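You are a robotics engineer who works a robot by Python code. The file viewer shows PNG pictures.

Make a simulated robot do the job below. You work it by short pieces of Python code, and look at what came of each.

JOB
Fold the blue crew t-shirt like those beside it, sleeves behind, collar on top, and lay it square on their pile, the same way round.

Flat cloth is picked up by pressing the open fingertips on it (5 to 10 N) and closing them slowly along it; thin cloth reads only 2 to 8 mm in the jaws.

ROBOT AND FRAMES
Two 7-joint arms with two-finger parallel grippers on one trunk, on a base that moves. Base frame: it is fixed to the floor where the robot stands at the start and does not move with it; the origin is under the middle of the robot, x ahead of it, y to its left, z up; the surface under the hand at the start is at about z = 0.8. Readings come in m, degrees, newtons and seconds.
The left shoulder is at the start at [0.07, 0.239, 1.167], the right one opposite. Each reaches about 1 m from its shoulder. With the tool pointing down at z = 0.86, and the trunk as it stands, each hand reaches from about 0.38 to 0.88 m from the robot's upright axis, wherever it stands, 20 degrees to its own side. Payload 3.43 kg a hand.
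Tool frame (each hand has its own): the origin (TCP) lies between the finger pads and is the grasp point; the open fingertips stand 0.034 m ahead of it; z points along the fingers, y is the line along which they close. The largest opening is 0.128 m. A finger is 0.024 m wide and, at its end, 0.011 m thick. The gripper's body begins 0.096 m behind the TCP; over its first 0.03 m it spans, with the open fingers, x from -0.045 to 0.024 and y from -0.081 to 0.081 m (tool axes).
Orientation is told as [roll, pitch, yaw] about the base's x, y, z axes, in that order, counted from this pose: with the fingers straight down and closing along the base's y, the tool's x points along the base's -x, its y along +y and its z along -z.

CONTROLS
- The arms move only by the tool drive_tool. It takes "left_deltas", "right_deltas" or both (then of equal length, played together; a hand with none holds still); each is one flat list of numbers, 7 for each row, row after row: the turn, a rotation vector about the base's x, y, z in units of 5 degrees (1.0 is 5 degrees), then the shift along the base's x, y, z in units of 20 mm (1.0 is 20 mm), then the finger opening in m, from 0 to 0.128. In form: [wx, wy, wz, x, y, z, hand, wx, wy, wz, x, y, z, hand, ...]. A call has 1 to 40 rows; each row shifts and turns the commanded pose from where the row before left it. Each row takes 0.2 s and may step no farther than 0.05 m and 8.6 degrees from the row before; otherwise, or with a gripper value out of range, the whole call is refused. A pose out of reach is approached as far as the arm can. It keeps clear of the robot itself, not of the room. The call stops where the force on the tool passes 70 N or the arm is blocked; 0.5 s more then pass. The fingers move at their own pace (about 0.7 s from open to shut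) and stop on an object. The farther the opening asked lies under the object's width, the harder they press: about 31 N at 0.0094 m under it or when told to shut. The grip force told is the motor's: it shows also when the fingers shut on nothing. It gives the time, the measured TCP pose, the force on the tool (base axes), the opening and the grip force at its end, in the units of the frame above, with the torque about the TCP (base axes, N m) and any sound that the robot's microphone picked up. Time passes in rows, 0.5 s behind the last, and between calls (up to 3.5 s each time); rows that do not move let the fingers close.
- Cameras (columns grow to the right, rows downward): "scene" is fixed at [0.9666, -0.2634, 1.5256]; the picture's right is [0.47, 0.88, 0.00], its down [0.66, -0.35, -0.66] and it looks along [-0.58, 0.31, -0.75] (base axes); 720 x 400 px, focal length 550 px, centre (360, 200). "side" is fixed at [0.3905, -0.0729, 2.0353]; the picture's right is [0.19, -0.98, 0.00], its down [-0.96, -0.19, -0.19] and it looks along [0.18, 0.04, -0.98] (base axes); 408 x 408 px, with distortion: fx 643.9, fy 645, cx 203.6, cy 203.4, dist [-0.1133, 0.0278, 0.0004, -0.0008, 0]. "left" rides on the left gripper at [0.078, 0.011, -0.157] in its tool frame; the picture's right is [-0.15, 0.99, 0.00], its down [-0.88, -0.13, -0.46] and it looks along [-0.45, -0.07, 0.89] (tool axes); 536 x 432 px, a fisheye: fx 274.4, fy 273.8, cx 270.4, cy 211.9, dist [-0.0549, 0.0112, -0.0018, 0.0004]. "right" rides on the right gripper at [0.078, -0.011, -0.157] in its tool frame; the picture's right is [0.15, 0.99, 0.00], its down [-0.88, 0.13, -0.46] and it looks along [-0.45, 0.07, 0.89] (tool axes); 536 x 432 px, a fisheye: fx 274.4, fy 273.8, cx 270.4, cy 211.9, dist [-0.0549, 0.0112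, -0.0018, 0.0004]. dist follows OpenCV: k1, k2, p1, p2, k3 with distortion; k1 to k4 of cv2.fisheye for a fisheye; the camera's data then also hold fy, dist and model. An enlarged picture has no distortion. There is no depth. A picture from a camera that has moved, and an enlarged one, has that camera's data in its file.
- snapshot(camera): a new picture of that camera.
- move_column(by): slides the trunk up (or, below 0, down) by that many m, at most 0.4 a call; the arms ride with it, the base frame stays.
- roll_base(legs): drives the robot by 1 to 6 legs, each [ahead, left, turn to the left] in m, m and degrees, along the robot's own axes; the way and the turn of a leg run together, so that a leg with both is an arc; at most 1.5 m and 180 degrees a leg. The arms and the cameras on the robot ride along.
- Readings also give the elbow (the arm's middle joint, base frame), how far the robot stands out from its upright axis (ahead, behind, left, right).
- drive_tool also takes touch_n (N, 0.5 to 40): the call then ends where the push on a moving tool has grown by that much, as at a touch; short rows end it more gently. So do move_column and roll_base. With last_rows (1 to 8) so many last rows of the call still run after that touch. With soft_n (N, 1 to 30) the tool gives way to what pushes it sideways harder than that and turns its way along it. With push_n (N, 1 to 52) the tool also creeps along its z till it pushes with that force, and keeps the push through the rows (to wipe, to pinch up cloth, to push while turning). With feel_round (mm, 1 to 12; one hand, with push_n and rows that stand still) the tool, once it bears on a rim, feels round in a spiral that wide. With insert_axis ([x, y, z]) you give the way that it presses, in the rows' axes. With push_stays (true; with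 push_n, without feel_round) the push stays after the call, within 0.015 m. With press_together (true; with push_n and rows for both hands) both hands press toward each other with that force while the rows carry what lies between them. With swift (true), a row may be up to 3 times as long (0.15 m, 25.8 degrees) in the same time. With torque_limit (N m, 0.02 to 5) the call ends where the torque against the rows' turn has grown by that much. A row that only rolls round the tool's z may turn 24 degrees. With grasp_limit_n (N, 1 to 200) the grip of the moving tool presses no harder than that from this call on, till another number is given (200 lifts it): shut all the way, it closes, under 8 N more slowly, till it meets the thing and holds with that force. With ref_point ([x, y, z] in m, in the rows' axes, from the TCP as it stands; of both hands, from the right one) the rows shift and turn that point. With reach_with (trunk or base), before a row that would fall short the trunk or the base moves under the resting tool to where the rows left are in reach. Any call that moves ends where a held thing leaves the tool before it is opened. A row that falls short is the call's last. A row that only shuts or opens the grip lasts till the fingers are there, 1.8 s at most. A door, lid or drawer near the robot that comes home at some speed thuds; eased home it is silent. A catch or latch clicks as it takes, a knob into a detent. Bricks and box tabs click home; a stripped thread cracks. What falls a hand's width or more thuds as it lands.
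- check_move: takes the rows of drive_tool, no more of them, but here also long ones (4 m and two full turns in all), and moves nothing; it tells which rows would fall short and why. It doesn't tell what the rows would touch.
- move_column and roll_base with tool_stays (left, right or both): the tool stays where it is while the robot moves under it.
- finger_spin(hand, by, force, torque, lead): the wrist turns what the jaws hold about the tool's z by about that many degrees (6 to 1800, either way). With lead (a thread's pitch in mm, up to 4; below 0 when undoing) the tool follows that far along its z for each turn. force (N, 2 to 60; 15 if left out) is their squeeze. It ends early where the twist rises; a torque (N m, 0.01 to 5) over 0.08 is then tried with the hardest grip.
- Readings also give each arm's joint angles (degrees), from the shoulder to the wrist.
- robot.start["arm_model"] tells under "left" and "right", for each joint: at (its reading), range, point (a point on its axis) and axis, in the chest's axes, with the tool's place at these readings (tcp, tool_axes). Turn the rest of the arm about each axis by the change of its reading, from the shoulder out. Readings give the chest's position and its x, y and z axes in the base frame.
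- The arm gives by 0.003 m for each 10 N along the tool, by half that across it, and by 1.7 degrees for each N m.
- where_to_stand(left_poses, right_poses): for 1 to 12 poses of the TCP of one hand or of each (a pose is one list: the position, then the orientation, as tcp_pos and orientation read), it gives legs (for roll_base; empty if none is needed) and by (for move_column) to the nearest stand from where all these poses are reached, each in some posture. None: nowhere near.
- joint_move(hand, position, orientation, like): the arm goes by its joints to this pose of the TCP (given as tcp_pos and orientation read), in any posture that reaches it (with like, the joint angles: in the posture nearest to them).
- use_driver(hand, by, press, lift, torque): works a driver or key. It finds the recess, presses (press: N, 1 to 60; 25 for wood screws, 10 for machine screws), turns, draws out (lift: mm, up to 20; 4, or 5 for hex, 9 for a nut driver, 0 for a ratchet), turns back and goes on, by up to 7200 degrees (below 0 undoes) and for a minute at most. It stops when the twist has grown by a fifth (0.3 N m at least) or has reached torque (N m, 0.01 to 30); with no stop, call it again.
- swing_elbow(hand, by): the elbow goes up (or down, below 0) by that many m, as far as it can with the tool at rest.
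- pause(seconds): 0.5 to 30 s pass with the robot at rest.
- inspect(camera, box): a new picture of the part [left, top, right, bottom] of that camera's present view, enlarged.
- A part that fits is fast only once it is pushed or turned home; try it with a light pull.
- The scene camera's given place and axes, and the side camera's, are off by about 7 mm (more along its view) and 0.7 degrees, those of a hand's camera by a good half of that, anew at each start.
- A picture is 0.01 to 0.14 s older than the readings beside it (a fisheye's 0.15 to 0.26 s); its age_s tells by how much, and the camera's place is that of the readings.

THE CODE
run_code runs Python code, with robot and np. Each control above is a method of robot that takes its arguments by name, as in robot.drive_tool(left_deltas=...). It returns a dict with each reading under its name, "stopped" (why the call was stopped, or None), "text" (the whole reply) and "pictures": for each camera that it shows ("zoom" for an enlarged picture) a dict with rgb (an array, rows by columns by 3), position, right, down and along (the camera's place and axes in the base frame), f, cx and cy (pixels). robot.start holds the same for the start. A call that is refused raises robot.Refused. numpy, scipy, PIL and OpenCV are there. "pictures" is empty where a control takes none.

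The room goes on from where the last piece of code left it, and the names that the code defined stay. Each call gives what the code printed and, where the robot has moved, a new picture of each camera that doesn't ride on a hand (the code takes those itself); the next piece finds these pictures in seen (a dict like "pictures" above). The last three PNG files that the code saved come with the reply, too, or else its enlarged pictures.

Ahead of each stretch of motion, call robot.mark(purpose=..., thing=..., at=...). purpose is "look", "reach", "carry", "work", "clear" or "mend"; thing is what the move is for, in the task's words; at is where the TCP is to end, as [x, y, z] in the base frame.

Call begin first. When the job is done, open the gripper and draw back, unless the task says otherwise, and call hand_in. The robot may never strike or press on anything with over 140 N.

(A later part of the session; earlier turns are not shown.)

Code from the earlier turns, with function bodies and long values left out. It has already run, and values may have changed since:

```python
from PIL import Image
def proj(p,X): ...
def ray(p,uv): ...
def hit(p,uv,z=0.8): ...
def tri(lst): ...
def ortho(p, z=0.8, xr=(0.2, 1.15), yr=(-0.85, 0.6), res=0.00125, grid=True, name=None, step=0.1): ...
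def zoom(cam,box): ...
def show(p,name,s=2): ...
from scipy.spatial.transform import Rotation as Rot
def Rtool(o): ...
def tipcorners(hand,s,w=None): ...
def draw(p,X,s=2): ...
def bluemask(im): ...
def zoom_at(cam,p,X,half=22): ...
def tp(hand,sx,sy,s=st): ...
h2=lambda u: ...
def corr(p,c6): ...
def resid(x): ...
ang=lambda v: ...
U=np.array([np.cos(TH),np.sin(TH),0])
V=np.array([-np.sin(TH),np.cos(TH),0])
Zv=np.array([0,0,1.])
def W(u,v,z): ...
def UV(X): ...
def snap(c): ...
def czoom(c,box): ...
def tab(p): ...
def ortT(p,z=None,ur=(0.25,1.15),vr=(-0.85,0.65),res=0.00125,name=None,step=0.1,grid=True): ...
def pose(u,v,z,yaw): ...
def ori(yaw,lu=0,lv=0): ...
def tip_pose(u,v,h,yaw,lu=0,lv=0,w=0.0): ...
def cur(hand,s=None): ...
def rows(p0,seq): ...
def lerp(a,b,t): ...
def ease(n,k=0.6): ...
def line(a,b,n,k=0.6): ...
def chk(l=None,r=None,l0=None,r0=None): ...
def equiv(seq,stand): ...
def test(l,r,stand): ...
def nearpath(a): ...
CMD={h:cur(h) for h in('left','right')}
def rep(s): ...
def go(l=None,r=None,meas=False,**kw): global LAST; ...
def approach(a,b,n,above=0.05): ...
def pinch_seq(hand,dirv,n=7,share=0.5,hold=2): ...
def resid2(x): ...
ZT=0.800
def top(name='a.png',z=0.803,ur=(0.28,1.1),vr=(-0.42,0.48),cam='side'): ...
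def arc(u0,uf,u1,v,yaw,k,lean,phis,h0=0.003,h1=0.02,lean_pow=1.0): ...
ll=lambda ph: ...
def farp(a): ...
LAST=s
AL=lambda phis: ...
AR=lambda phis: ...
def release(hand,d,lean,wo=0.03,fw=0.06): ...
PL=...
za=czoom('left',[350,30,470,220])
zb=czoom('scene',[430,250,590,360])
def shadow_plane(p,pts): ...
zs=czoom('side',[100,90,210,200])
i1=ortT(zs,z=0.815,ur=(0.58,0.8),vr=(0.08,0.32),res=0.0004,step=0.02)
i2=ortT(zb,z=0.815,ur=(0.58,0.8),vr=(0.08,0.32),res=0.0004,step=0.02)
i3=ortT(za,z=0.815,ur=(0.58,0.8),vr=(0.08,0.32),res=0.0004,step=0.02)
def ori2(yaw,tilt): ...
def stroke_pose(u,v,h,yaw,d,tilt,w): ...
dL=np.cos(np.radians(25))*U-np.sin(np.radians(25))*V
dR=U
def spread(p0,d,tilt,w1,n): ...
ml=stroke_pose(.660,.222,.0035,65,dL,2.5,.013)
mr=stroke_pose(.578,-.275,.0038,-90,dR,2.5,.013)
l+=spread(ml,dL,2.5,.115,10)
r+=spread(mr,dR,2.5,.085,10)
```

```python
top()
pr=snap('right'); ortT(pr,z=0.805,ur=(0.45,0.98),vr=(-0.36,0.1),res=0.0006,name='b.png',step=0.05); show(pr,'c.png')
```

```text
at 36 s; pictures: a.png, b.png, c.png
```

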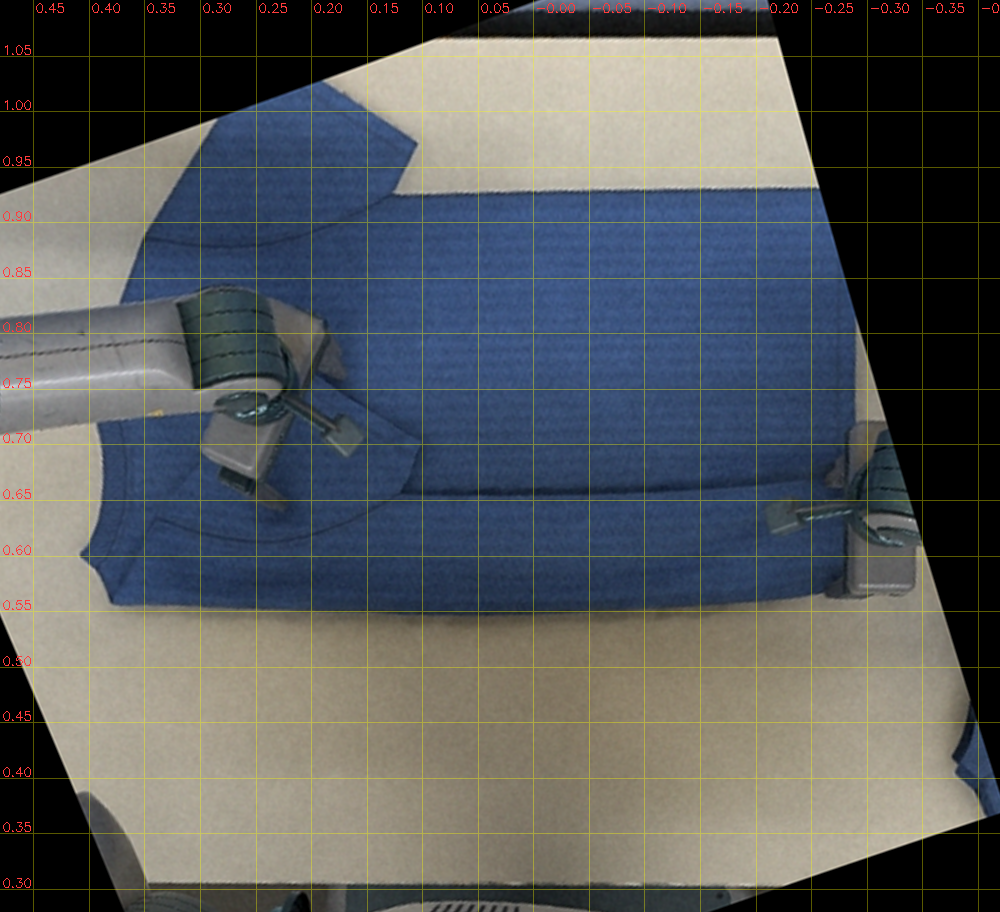

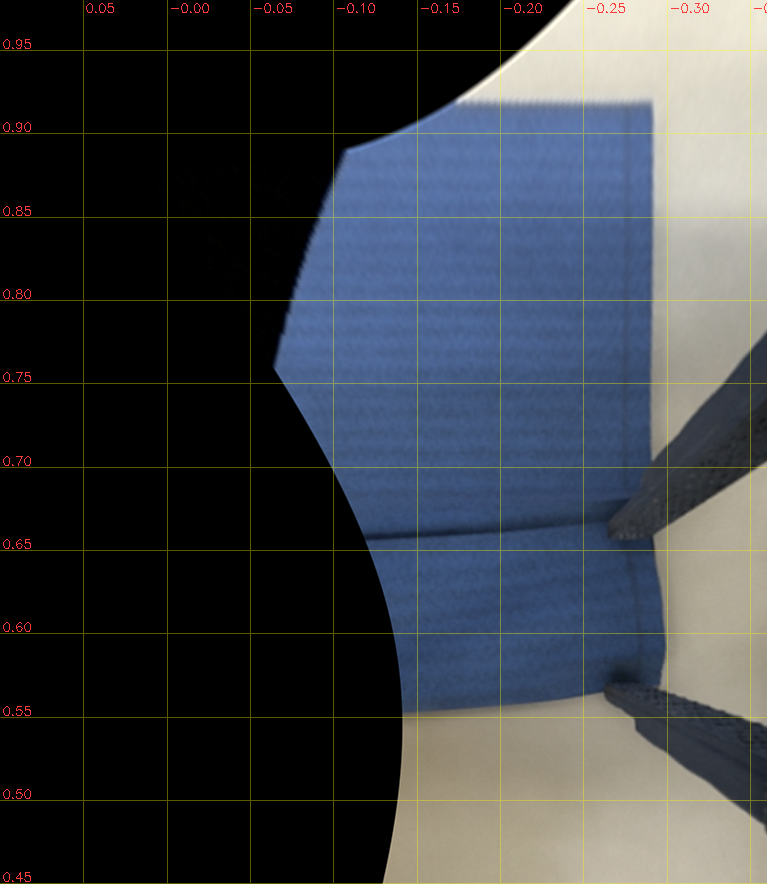

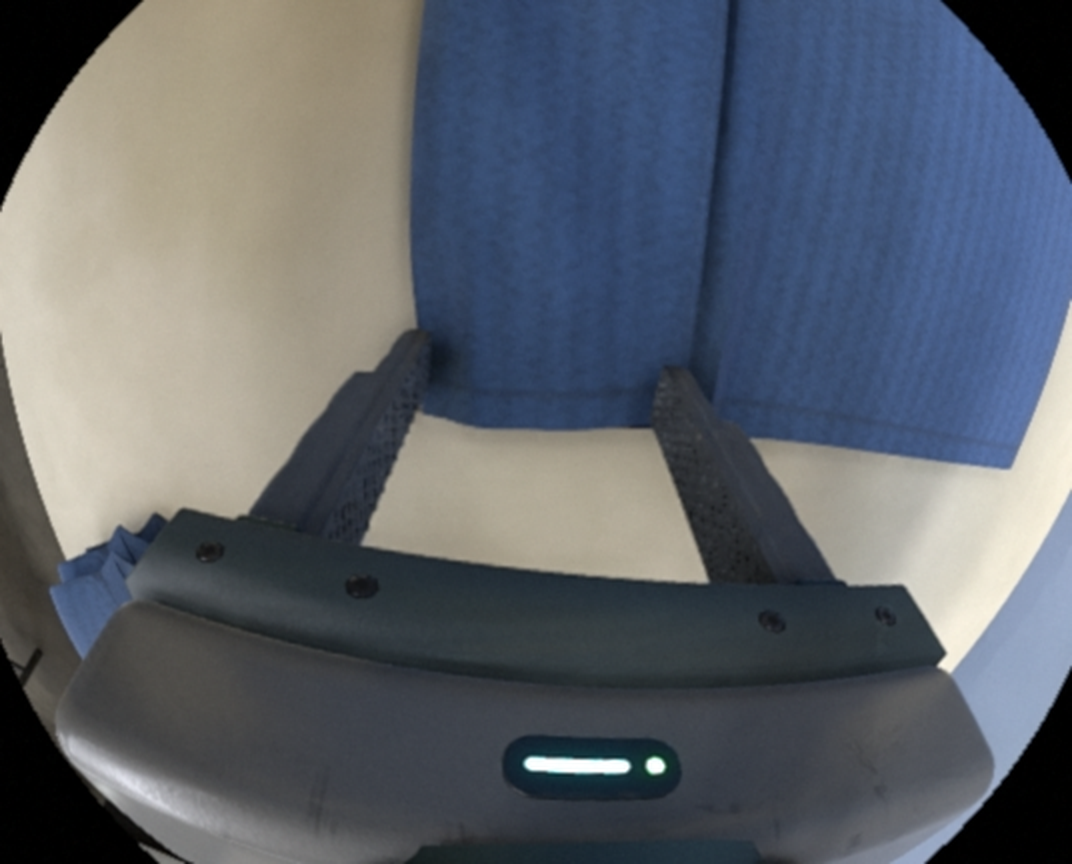

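```python
a=tip_pose(.614,-.275,.0025,-90,w=.085); b=tip_pose(.592,-.277,.0025,-90,w=.085)
r=line(cur('right'),a,2)+[a]*2+line(a,b,5)
robot.mark(purpose='mend',thing='hem corner of the blue t-shirt',at=list(b[0]))
s=go(None,r,meas=True,push_n=4)
top()
pr=snap('right'); ortT(pr,z=0.803,ur=(0.45,0.98),vr=(-0.36,0.1),res=0.0006,name='b.png',step=0.05)
```

```text
left tip uvh [0.7064 0.201  0.0066] ori [-2.0, 0.1, 56.4] w 0.1155 grip 0.5 F [-1.8, 0.8, 4.1] q [95.9, 48.8, -113.0, 120.8, -98.1, 70.7, -37.2]
right tip uvh [ 0.5933 -0.2767  0.0042] ori [0.4, 0.1, -98.6] w 0.0849 grip 0.7 F [1.4, 0.0, 3.9] q [90.4, 52.3, -107.8, 131.7, -102.2, 76.7, -14.2]
stopped None t 38.5 base [0.1689, -0.0218, -13.8] chest [0.1739, -0.0211, 1.1666]
at 39 s; pictures: scene, side, a.png, b.png
```

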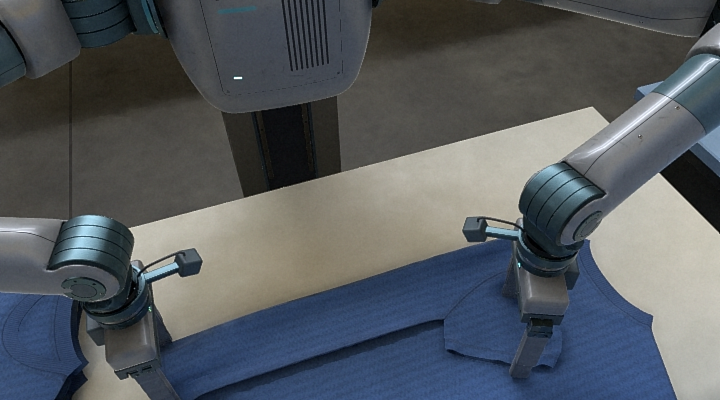

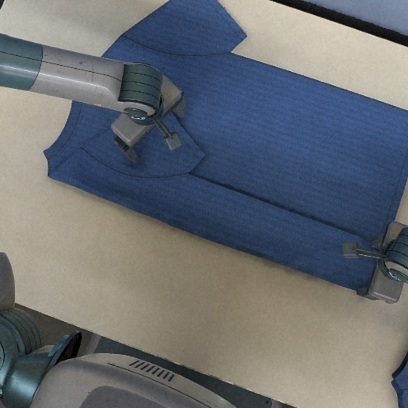

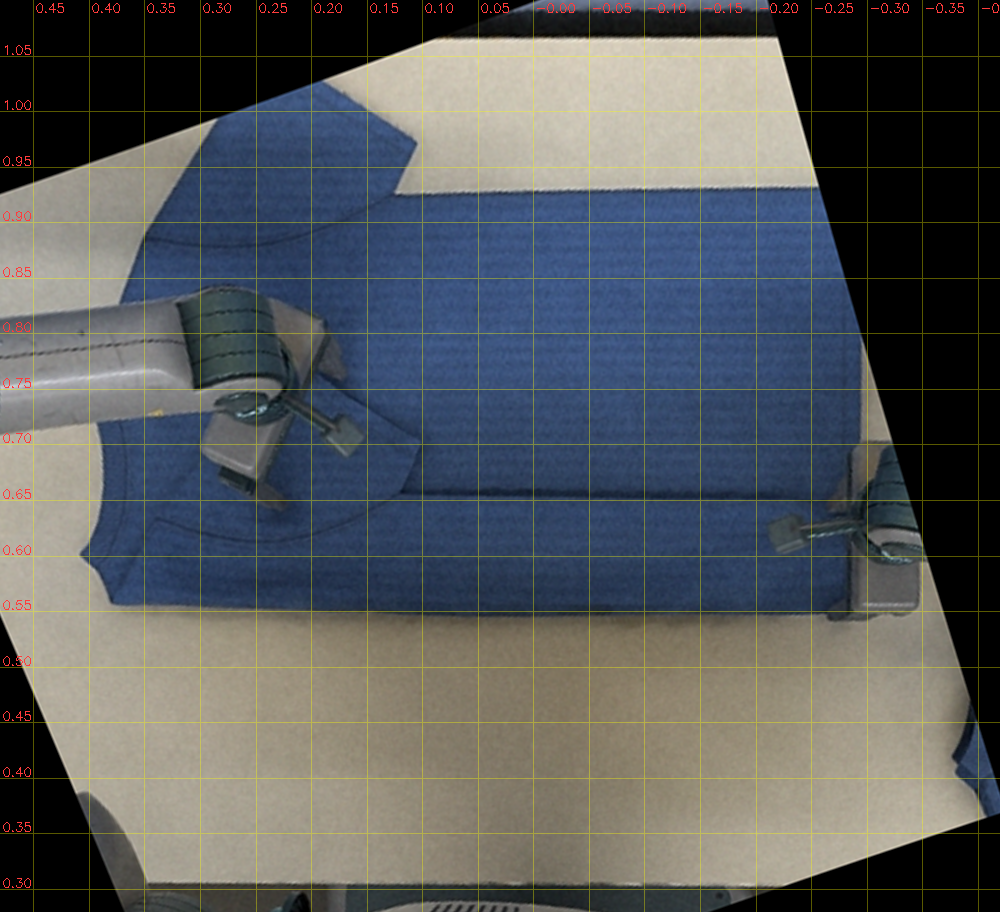

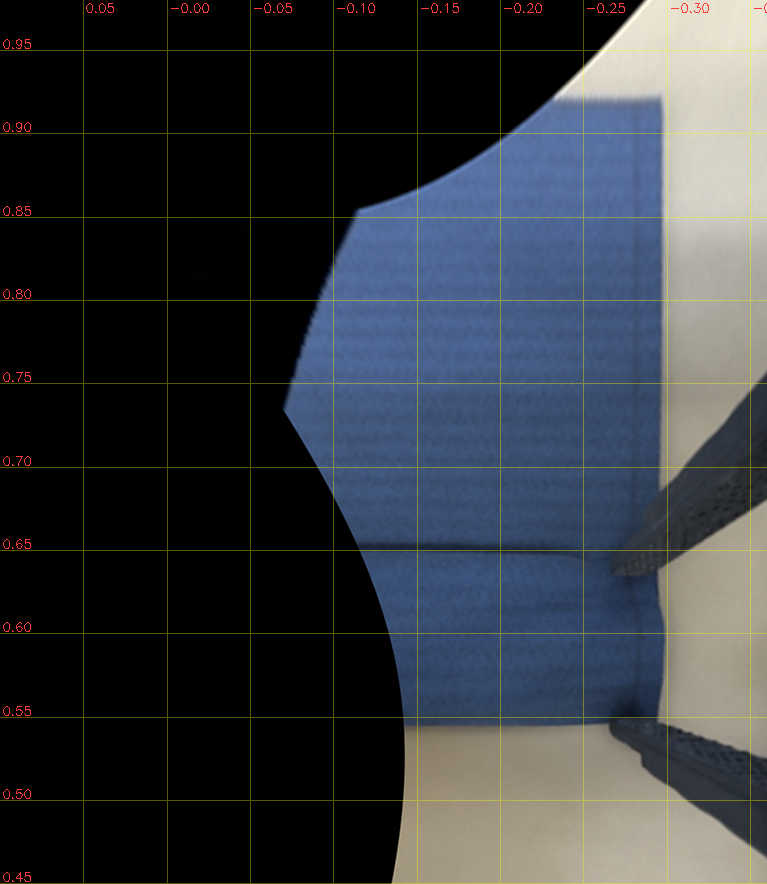

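```python
print(UV(hit(PL,(95,207),0.802)),UV(hit(PL,(129.5,67.5),0.802)))
def hop(a,b,n,up=0.05):
    "leave straight up, arrive straight down"
    c1=a[0]+Zv*up; c2=b[0]+Zv*up; out=[]
    for t in ease(n,0.5):
        p=(1-t)**3*a[0]+3*t*(1-t)**2*c1+3*t*t*(1-t)*c2+t**3*b[0]
        k=lerp(a,b,np.clip((t-0.12)/0.8,0,1)); out.append((p,k[1],k[2]))
    return out
gl=tip_pose(1.021,.234,.012,90,w=.036); gr=tip_pose(.902,-.277,.012,-90,w=.034)
l=hop(cur('left'),gl,15,0.08); r=hop(cur('right'),gr,15,0.08)
t=chk(l+[tip_pose(1.021,.234,-.001,90,w=.036)],r+[r[-1]])
if 'short' not in t:
    robot.mark(purpose='reach',thing='far sleeve and far hem corner of the blue t-shirt',at=list(gl[0]))
    s=go(l,r,meas=True)
    top(); pl=snap('left');pr=snap('right')
    ortT(pl,z=0.803,ur=(0.85,1.12),vr=(0.05,0.35),res=0.0004,name='b.png',step=0.02)
    ortT(pr,z=0.803,ur=(0.75,1.0),vr=(-0.36,-0.1),res=0.0004,name='c.png',step=0.02)
```

```text
[1.06046595 0.22982925 0.802     ] [0.9767736  0.09800745 0.802     ]
every row is in reach
left tip uvh [1.021  0.2335 0.0105] ori [-0.5, -0.1, 81.6] w 0.0372 grip 0.0 F [-0.1, -0.5, 0.3] q [87.6, 18.5, -105.7, 31.8, -77.4, 78.7, -72.2]
right tip uvh [ 0.9009 -0.2775  0.0097] ori [-0.6, 0.1, -98.3] w 0.0345 grip 0.1 F [0.1, 0.1, 0.3] q [88.4, 25.5, -101.3, 64.2, -85.8, 78.8, -57.0]
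stopped None t 42.9 base [0.1689, -0.0218, -13.8] chest [0.1765, -0.0214, 1.1657]
at 43 s; pictures: scene, side, a.png, b.png, c.png
```

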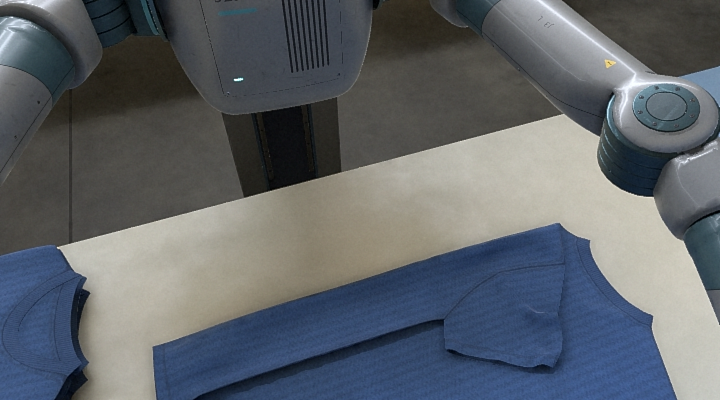

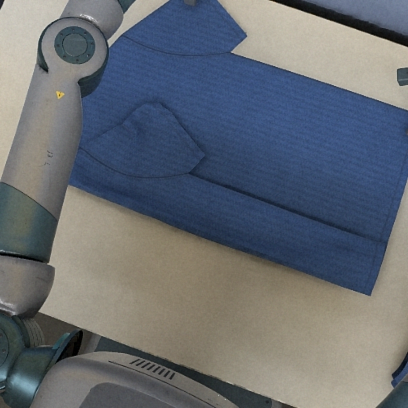

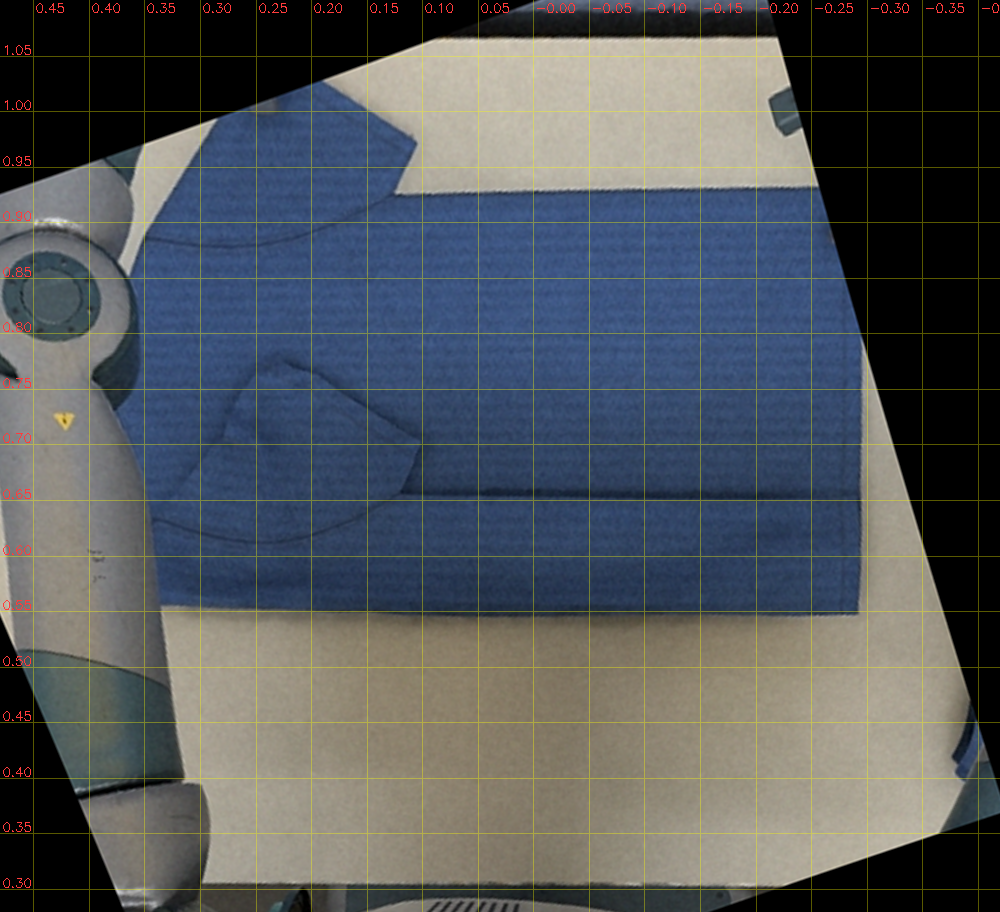

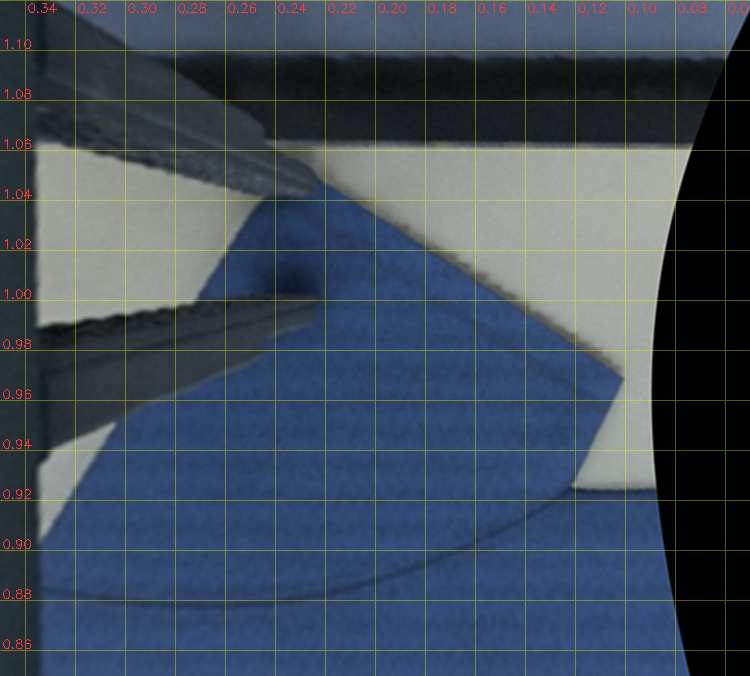

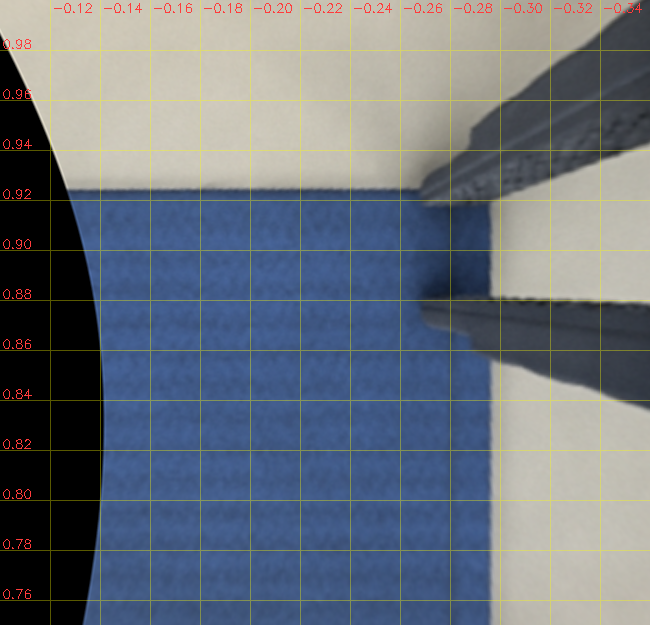

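```python
l=[tip_pose(1.020,.231,.006,90,w=.036)]*5; r=[tip_pose(.899,-.277,.006,-90,w=.034)]*5
robot.mark(purpose='reach',thing='far sleeve and far hem corner of the blue t-shirt',at=list(tip_pose(1.004,.231,.002,90)[0]))
s=go(l,r,meas=True,push_n=7)
if min(s['left_contact_force'][2],s['right_contact_force'][2])>4.5:
    l=pinch_seq('left',-U,n=6,hold=3); r=pinch_seq('right',-U,n=6,hold=3)
    s=go(l,r,meas=True,push_n=7)
a=czoom('left',[200,120,350,260]);b=czoom('right',[200,120,350,260]); show(a,'b.png',1);show(b,'c.png',1); top()
```

```text
left tip uvh [1.0204 0.2305 0.0023] ori [0.0, -0.1, 81.7] w 0.0342 grip 0.5 F [-1.1, -0.1, 7.8] q [86.4, 16.6, -105.4, 27.9, -77.1, 79.0, -74.1]
right tip uvh [ 0.8992 -0.2767  0.0024] ori [0.3, 0.2, -98.2] w 0.0345 grip 0.0 F [1.3, -1.2, 8.3] q [87.8, 25.9, -101.5, 65.2, -86.7, 77.3, -56.2]
stopped None t 44.0 base [0.1689, -0.0218, -13.8] chest [0.1746, -0.0215, 1.166]
left tip uvh [1.0052 0.2297 0.0024] ori [-0.1, 0.1, 81.8] w 0.0021 grip 30.8 F [1.9, -0.9, 6.7] q [87.8, 21.5, -106.1, 39.5, -78.2, 77.3, -67.5]
right tip uvh [ 0.8846 -0.2765  0.0024] ori [0.4, 0.2, -98.3] w 0.0042 grip 30.3 F [1.2, 0.5, 7.4] q [88.1, 27.9, -101.7, 70.0, -87.5, 77.0, -53.4]
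stopped None t 46.3 base [0.1689, -0.0218, -13.8] chest [0.175, -0.0214, 1.1657]
at 46 s; pictures: scene, side, b.png, c.png, a.png
```

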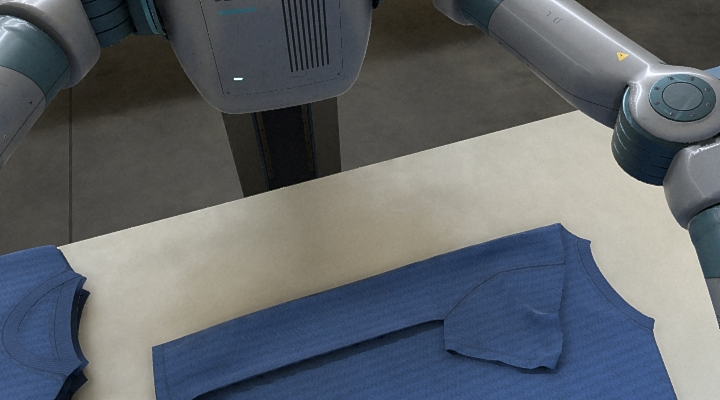

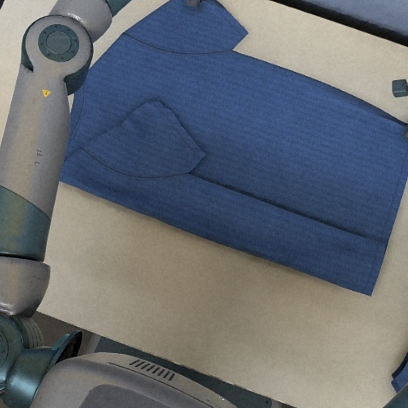

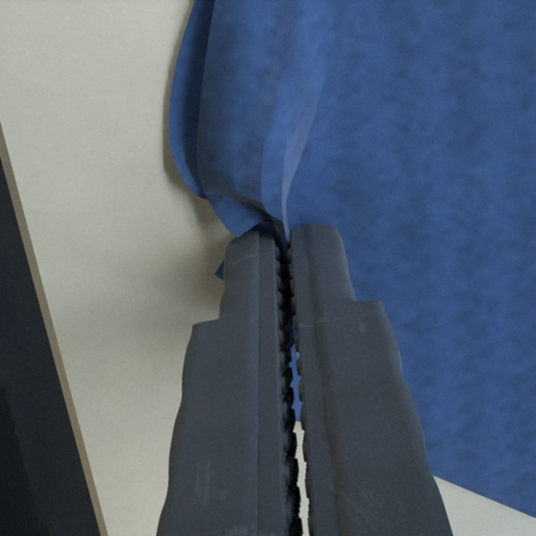

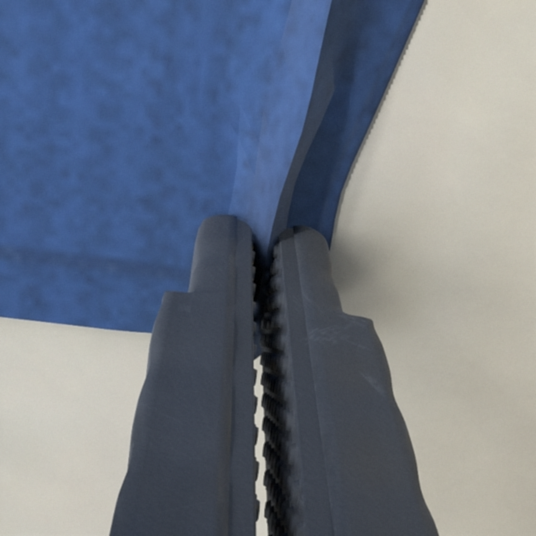

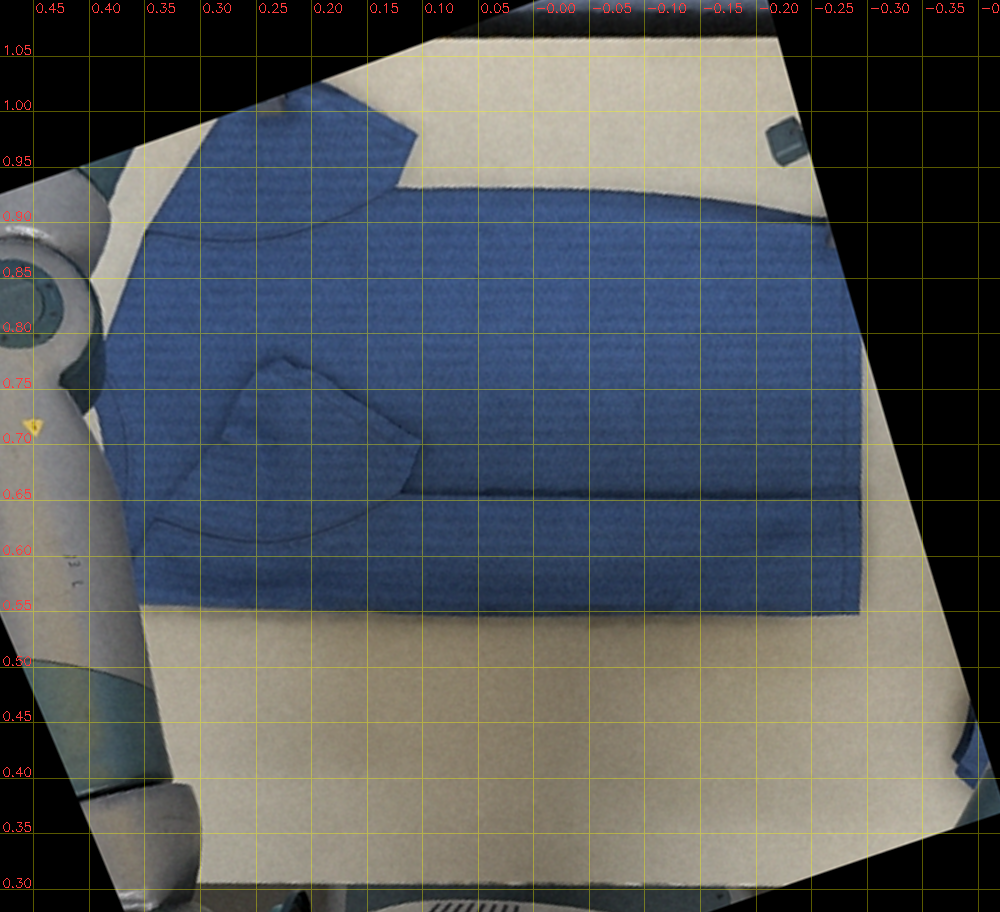

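```python
def FL(phis,a): return [(p+V*0.003*ph/180,r,w) for (p,r,w),ph in zip(arc(1.005,.825,.673,.23,90,0.76,lambda x:-np.interp(x,[0,20,180],[0,0,a]),phis,h1=0.02),phis)]
def FR(phis,a): return arc(.8845,.826,.779,-.2765,-90,0.9,lambda x:-np.interp(x,[0,20,180],[0,0,a]),phis,h1=0.018)
ph=np.linspace(20,180,9)
b=UV([*LAST['robot x, y, heading'][:2]]); hd=LAST['robot x, y, heading'][2]+8.4; print(b,hd)
for dz in (0,0.08,0.14):
  for a in (15,25,35,45):
    print(dz,a,test(FL(ph,a)[3*(dz>0):]+[tip_pose(.63,.233,.04,90,-a*0.7)],FR(ph,40)[3*(dz>0):]+[tip_pose(.73,-.277,.035,-90,-35)],(b[0],b[1],hd,dz))[:300])
```

```text
[0.17027271 0.00310729] -5.4
0 15 ok
0 25 left hand would fall short: row 10 (row 10: joint 4 at its end (1 is at the shoulder); short by 0.044 m and 7.0 degrees
0 35 left hand would fall short: row 8, 9, 10 (row 8: joint 4 at its end (1 is at the shoulder); short by 0.033 m and 3.0 degrees
0 45 left hand would fall short: row 7, 8, 9, 10 (row 7: joint 4 at its end (1 is at the shoulder); short by 0.014 m and 2.0 degrees
0.08 15 ok
0.08 25 ok
0.08 35 left hand would fall short: row 7 (row 7: joint 4 at its end (1 is at the shoulder); short by 0.02 m and 5.0 degrees
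0.08 45 left hand would fall short: row 5, 6, 7 (row 5: joint 4 at its end (1 is at the shoulder); short by 0.034 m and 4.0 degrees
0.14 15 ok
0.14 25 ok
0.14 35 left hand would fall short: row 6 (row 6: joint 5 at its end (1 is at the shoulder); short by 0.025 m and 3.0 degrees
0.14 45 left hand would fall short: row 5, 6, 7 (row 5: joint 5 at its end (1 is at the shoulder); short by 0.024 m and 3.0 degrees
at 46 s; pictures: scene, side
```

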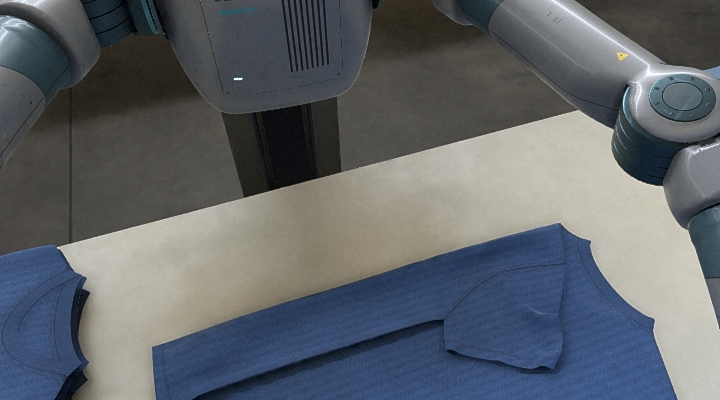

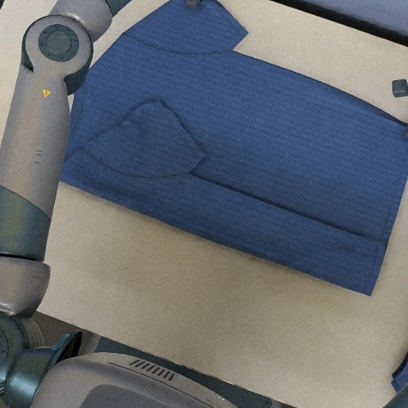

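```python
import re
def test2(l,r,stand):
    kw={}
    if l: kw['left_deltas']=rows(cur('left'),equiv(l,stand))
    if r: kw['right_deltas']=rows(cur('right'),equiv(r,stand))
    t=robot.check_move(**kw)['text']
    m=re.findall(r'(left|right) hand would fall short: row ([\d, ]+)\(row \d+: ([^;]*); short by ([\d.]+)',t)
    return ' | '.join(f'{a} {b}{c.replace("(1 is at the shoulder)","")} {d}' for a,b,c,d in m) or ('ok' if 'every row' in t else t[:300])
def hempath(u,yaw,lean=40):
    seq=[tip_pose(u,-.26,0.0,yaw)]
    for ph in (30,60,90,120,150,180):
        seq.append(tip_pose(u,.04-.29*np.cos(np.radians(ph)),.02+.2*np.sin(np.radians(ph)),yaw,0,lean*ph/180))
    return seq
for stand in [(0.17,0,-5,0),(0.17,0,0,0.1),(0.22,0,0,0.05),(0.22,0.05,0,0.1),(0.25,0.05,0,0.1),(0.22,0.05,10,0.1),(0.2,0.12,0,0.1),(0.2,-0.1,0,0.1),(0.2,0.12,25,0.1)]:
    l=[tip_pose(.85,.1,.08,45),tip_pose(.8,-.26,.06,0)]+hempath(.8,0)
    r=[tip_pose(.7,-.3,.08,-135),tip_pose(.575,-.26,.06,-180)]+hempath(.575,-180)
    print(stand,test2(l,r,stand))
```

```text
(0.17, 0, -5, 0) right 7, 8, 9 the arm would meet the robot's body 0.046
(0.17, 0, 0, 0.1) left 2, 3 joint 2 at its end  0.026 | right 7, 8, 9 joint 2, 6 at its end  0.004
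(0.22, 0, 0, 0.05) right 2, 3, 4, 5, 6, 7, 8, 9 joint 4 at its end  0.016
(0.22, 0.05, 0, 0.1) left 2, 3, 4 joint 2 at its end  0.05 | right 4, 5, 6, 8, 9 joint 4 at its end  0.051
(0.25, 0.05, 0, 0.1) left 2, 3, 4 joint 2 at its end  0.036 | right 2, 4, 5, 6, 7, 8, 9 joint 4 at its end  0.017
(0.22, 0.05, 10, 0.1) left 2, 3, 4 joint 2 at its end  0.14 | right 2, 4, 5, 6, 7, 8, 9 joint 4 at its end  0.022
(0.2, 0.12, 0, 0.1) left 2, 3, 4 joint 2 at its end  0.137 | right 5, 8, 9 joint 4 at its end  0.088
(0.2, -0.1, 0, 0.1) left 9 joint 7 at its end  0.057 | right 7, 8, 9 joint 2, 6 at its end  0.097
(0.2, 0.12, 25, 0.1) left 1, 2, 3, 4, 5, 6 joint 2 at its end  0.034 | right 4, 5, 6, 7, 8, 9 joint 4 at its end  0.084
at 46 s; pictures: scene, side
```

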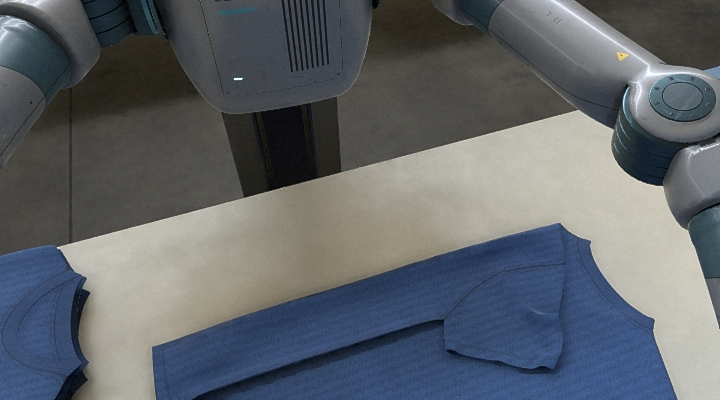

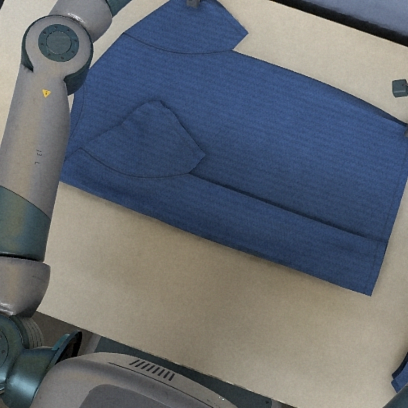

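```python
ph=180*ease(20,0.6)
l=FL(ph,22); r=FR(ph,40)
if 'short' not in chk(l,r):
    robot.mark(purpose='work',thing='far side and sleeve of the blue t-shirt',at=list(l[-1][0]))
    s=go(l,r,meas=True)
    top(); show(snap('left'),'b.png');show(snap('right'),'c.png')
```

```text
every row is in reach
left tip uvh [0.6733 0.2338 0.0159] ori [-21.9, -0.1, 81.6] w 0.0021 grip 30.6 F [0.9, 0.2, 0.9] q [94.2, 57.0, -117.2, 142.2, -130.6, 76.1, 8.4]
right tip uvh [ 0.7785 -0.2769  0.0147] ori [39.8, -0.3, -98.5] w 0.0039 grip 31.0 F [2.1, -1.9, 1.3] q [82.3, 50.7, -106.2, 126.6, -149.1, 68.7, -3.0]
stopped None t 51.5 base [0.1689, -0.0218, -13.8] chest [0.1742, -0.021, 1.1666]
at 52 s; pictures: scene, side, a.png, b.png, c.png
```

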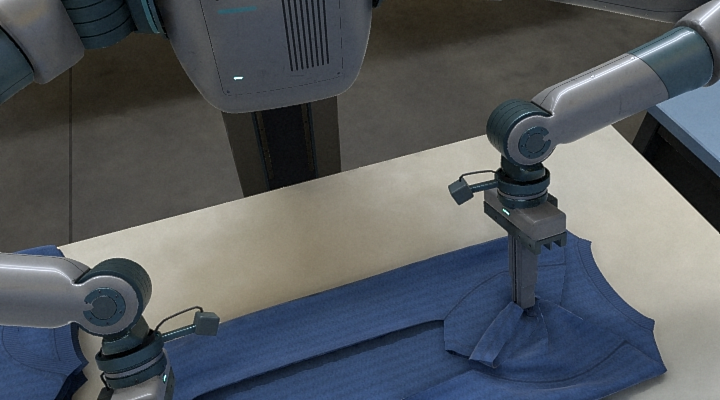

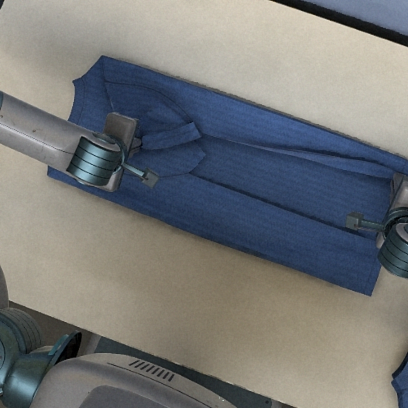

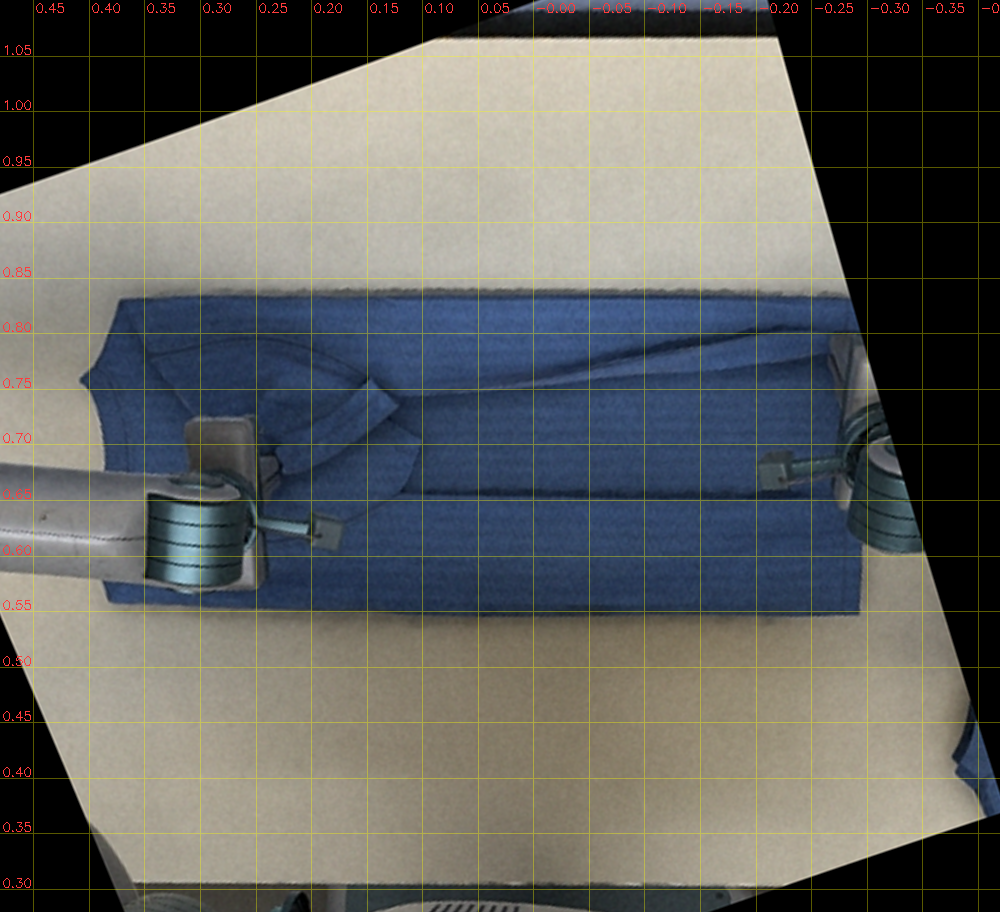

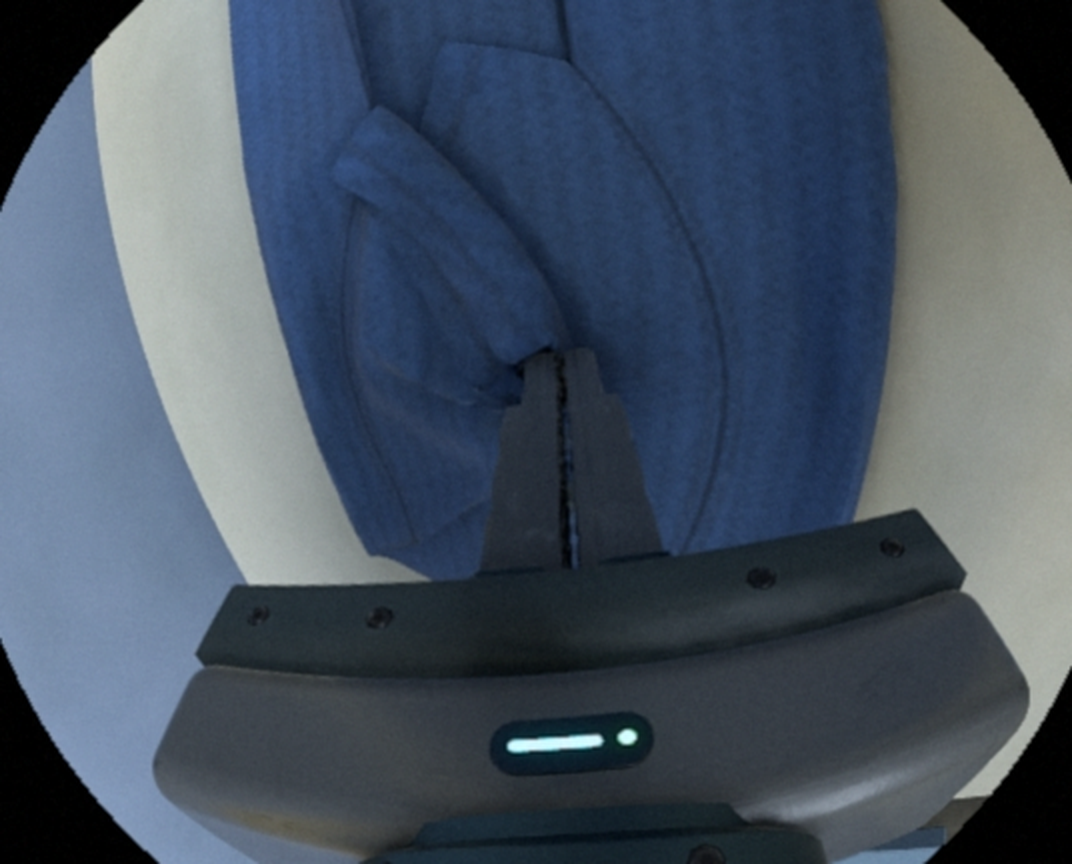

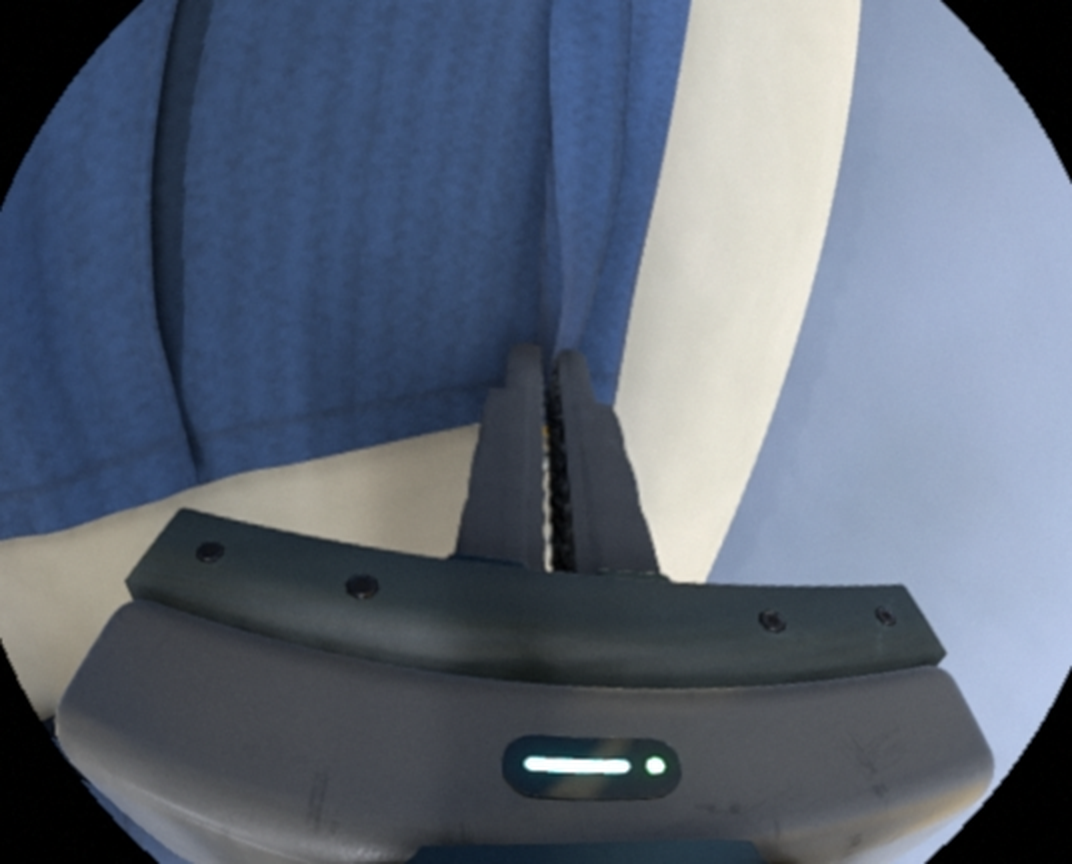

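```python
l=line(CMD['left'],tip_pose(.660,.234,.018,90,-17),3); r=line(CMD['right'],tip_pose(.771,-.2765,.017,-90,-40),3)
sv=dict(CMD); CMD['left']=l[-1]; CMD['right']=r[-1]
r+=release('right',-U,40,fw=0.055); CMD.update(sv)
l+=[tip_pose(.663,.234,.019,90,-16,w=.016),tip_pose(.665,.234,.021,90,-14,w=.03),tip_pose(.665,.234,.021,90,-14,w=.03)]
l+=line(l[-1],tip_pose(.645,.234,.045,90,-3,w=.03),5)
r+=line(r[-1],tip_pose(.69,-.277,.06,-100,-20,w=.036),4,0.3)
l+=line(l[-1],tip_pose(.69,.23,.065,100,0,w=.02),4,0.3)
if 'short' not in chk(l,r):
    robot.mark(purpose='clear',thing='far side and sleeve of the blue t-shirt',at=list(l[-1][0]))
    s=go(l,r)
    top(); za=czoom('left',[140,40,340,240]); show(za,'b.png'); show(snap('right'),'c.png')
```

```text
every row is in reach
left tip uvh [0.6904 0.2309 0.0609] ori [-0.1, -0.1, 91.6] w 0.0195 grip 0.0 F [-0.4, -0.2, 0.0] q [102.6, 53.4, -112.2, 124.0, -90.8, 75.9, -5.5]
right tip uvh [ 0.6891 -0.2769  0.0573] ori [19.4, 3.3, -107.9] w 0.0351 grip 0.1 F [1.4, -0.7, -0.2] q [91.8, 52.9, -102.3, 131.9, -116.2, 76.4, -1.9]
stopped None t 55.6 base [0.1689, -0.0218, -13.8] chest [0.1744, -0.0211, 1.1665]
at 56 s; pictures: scene, side, a.png, b.png, c.png
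```

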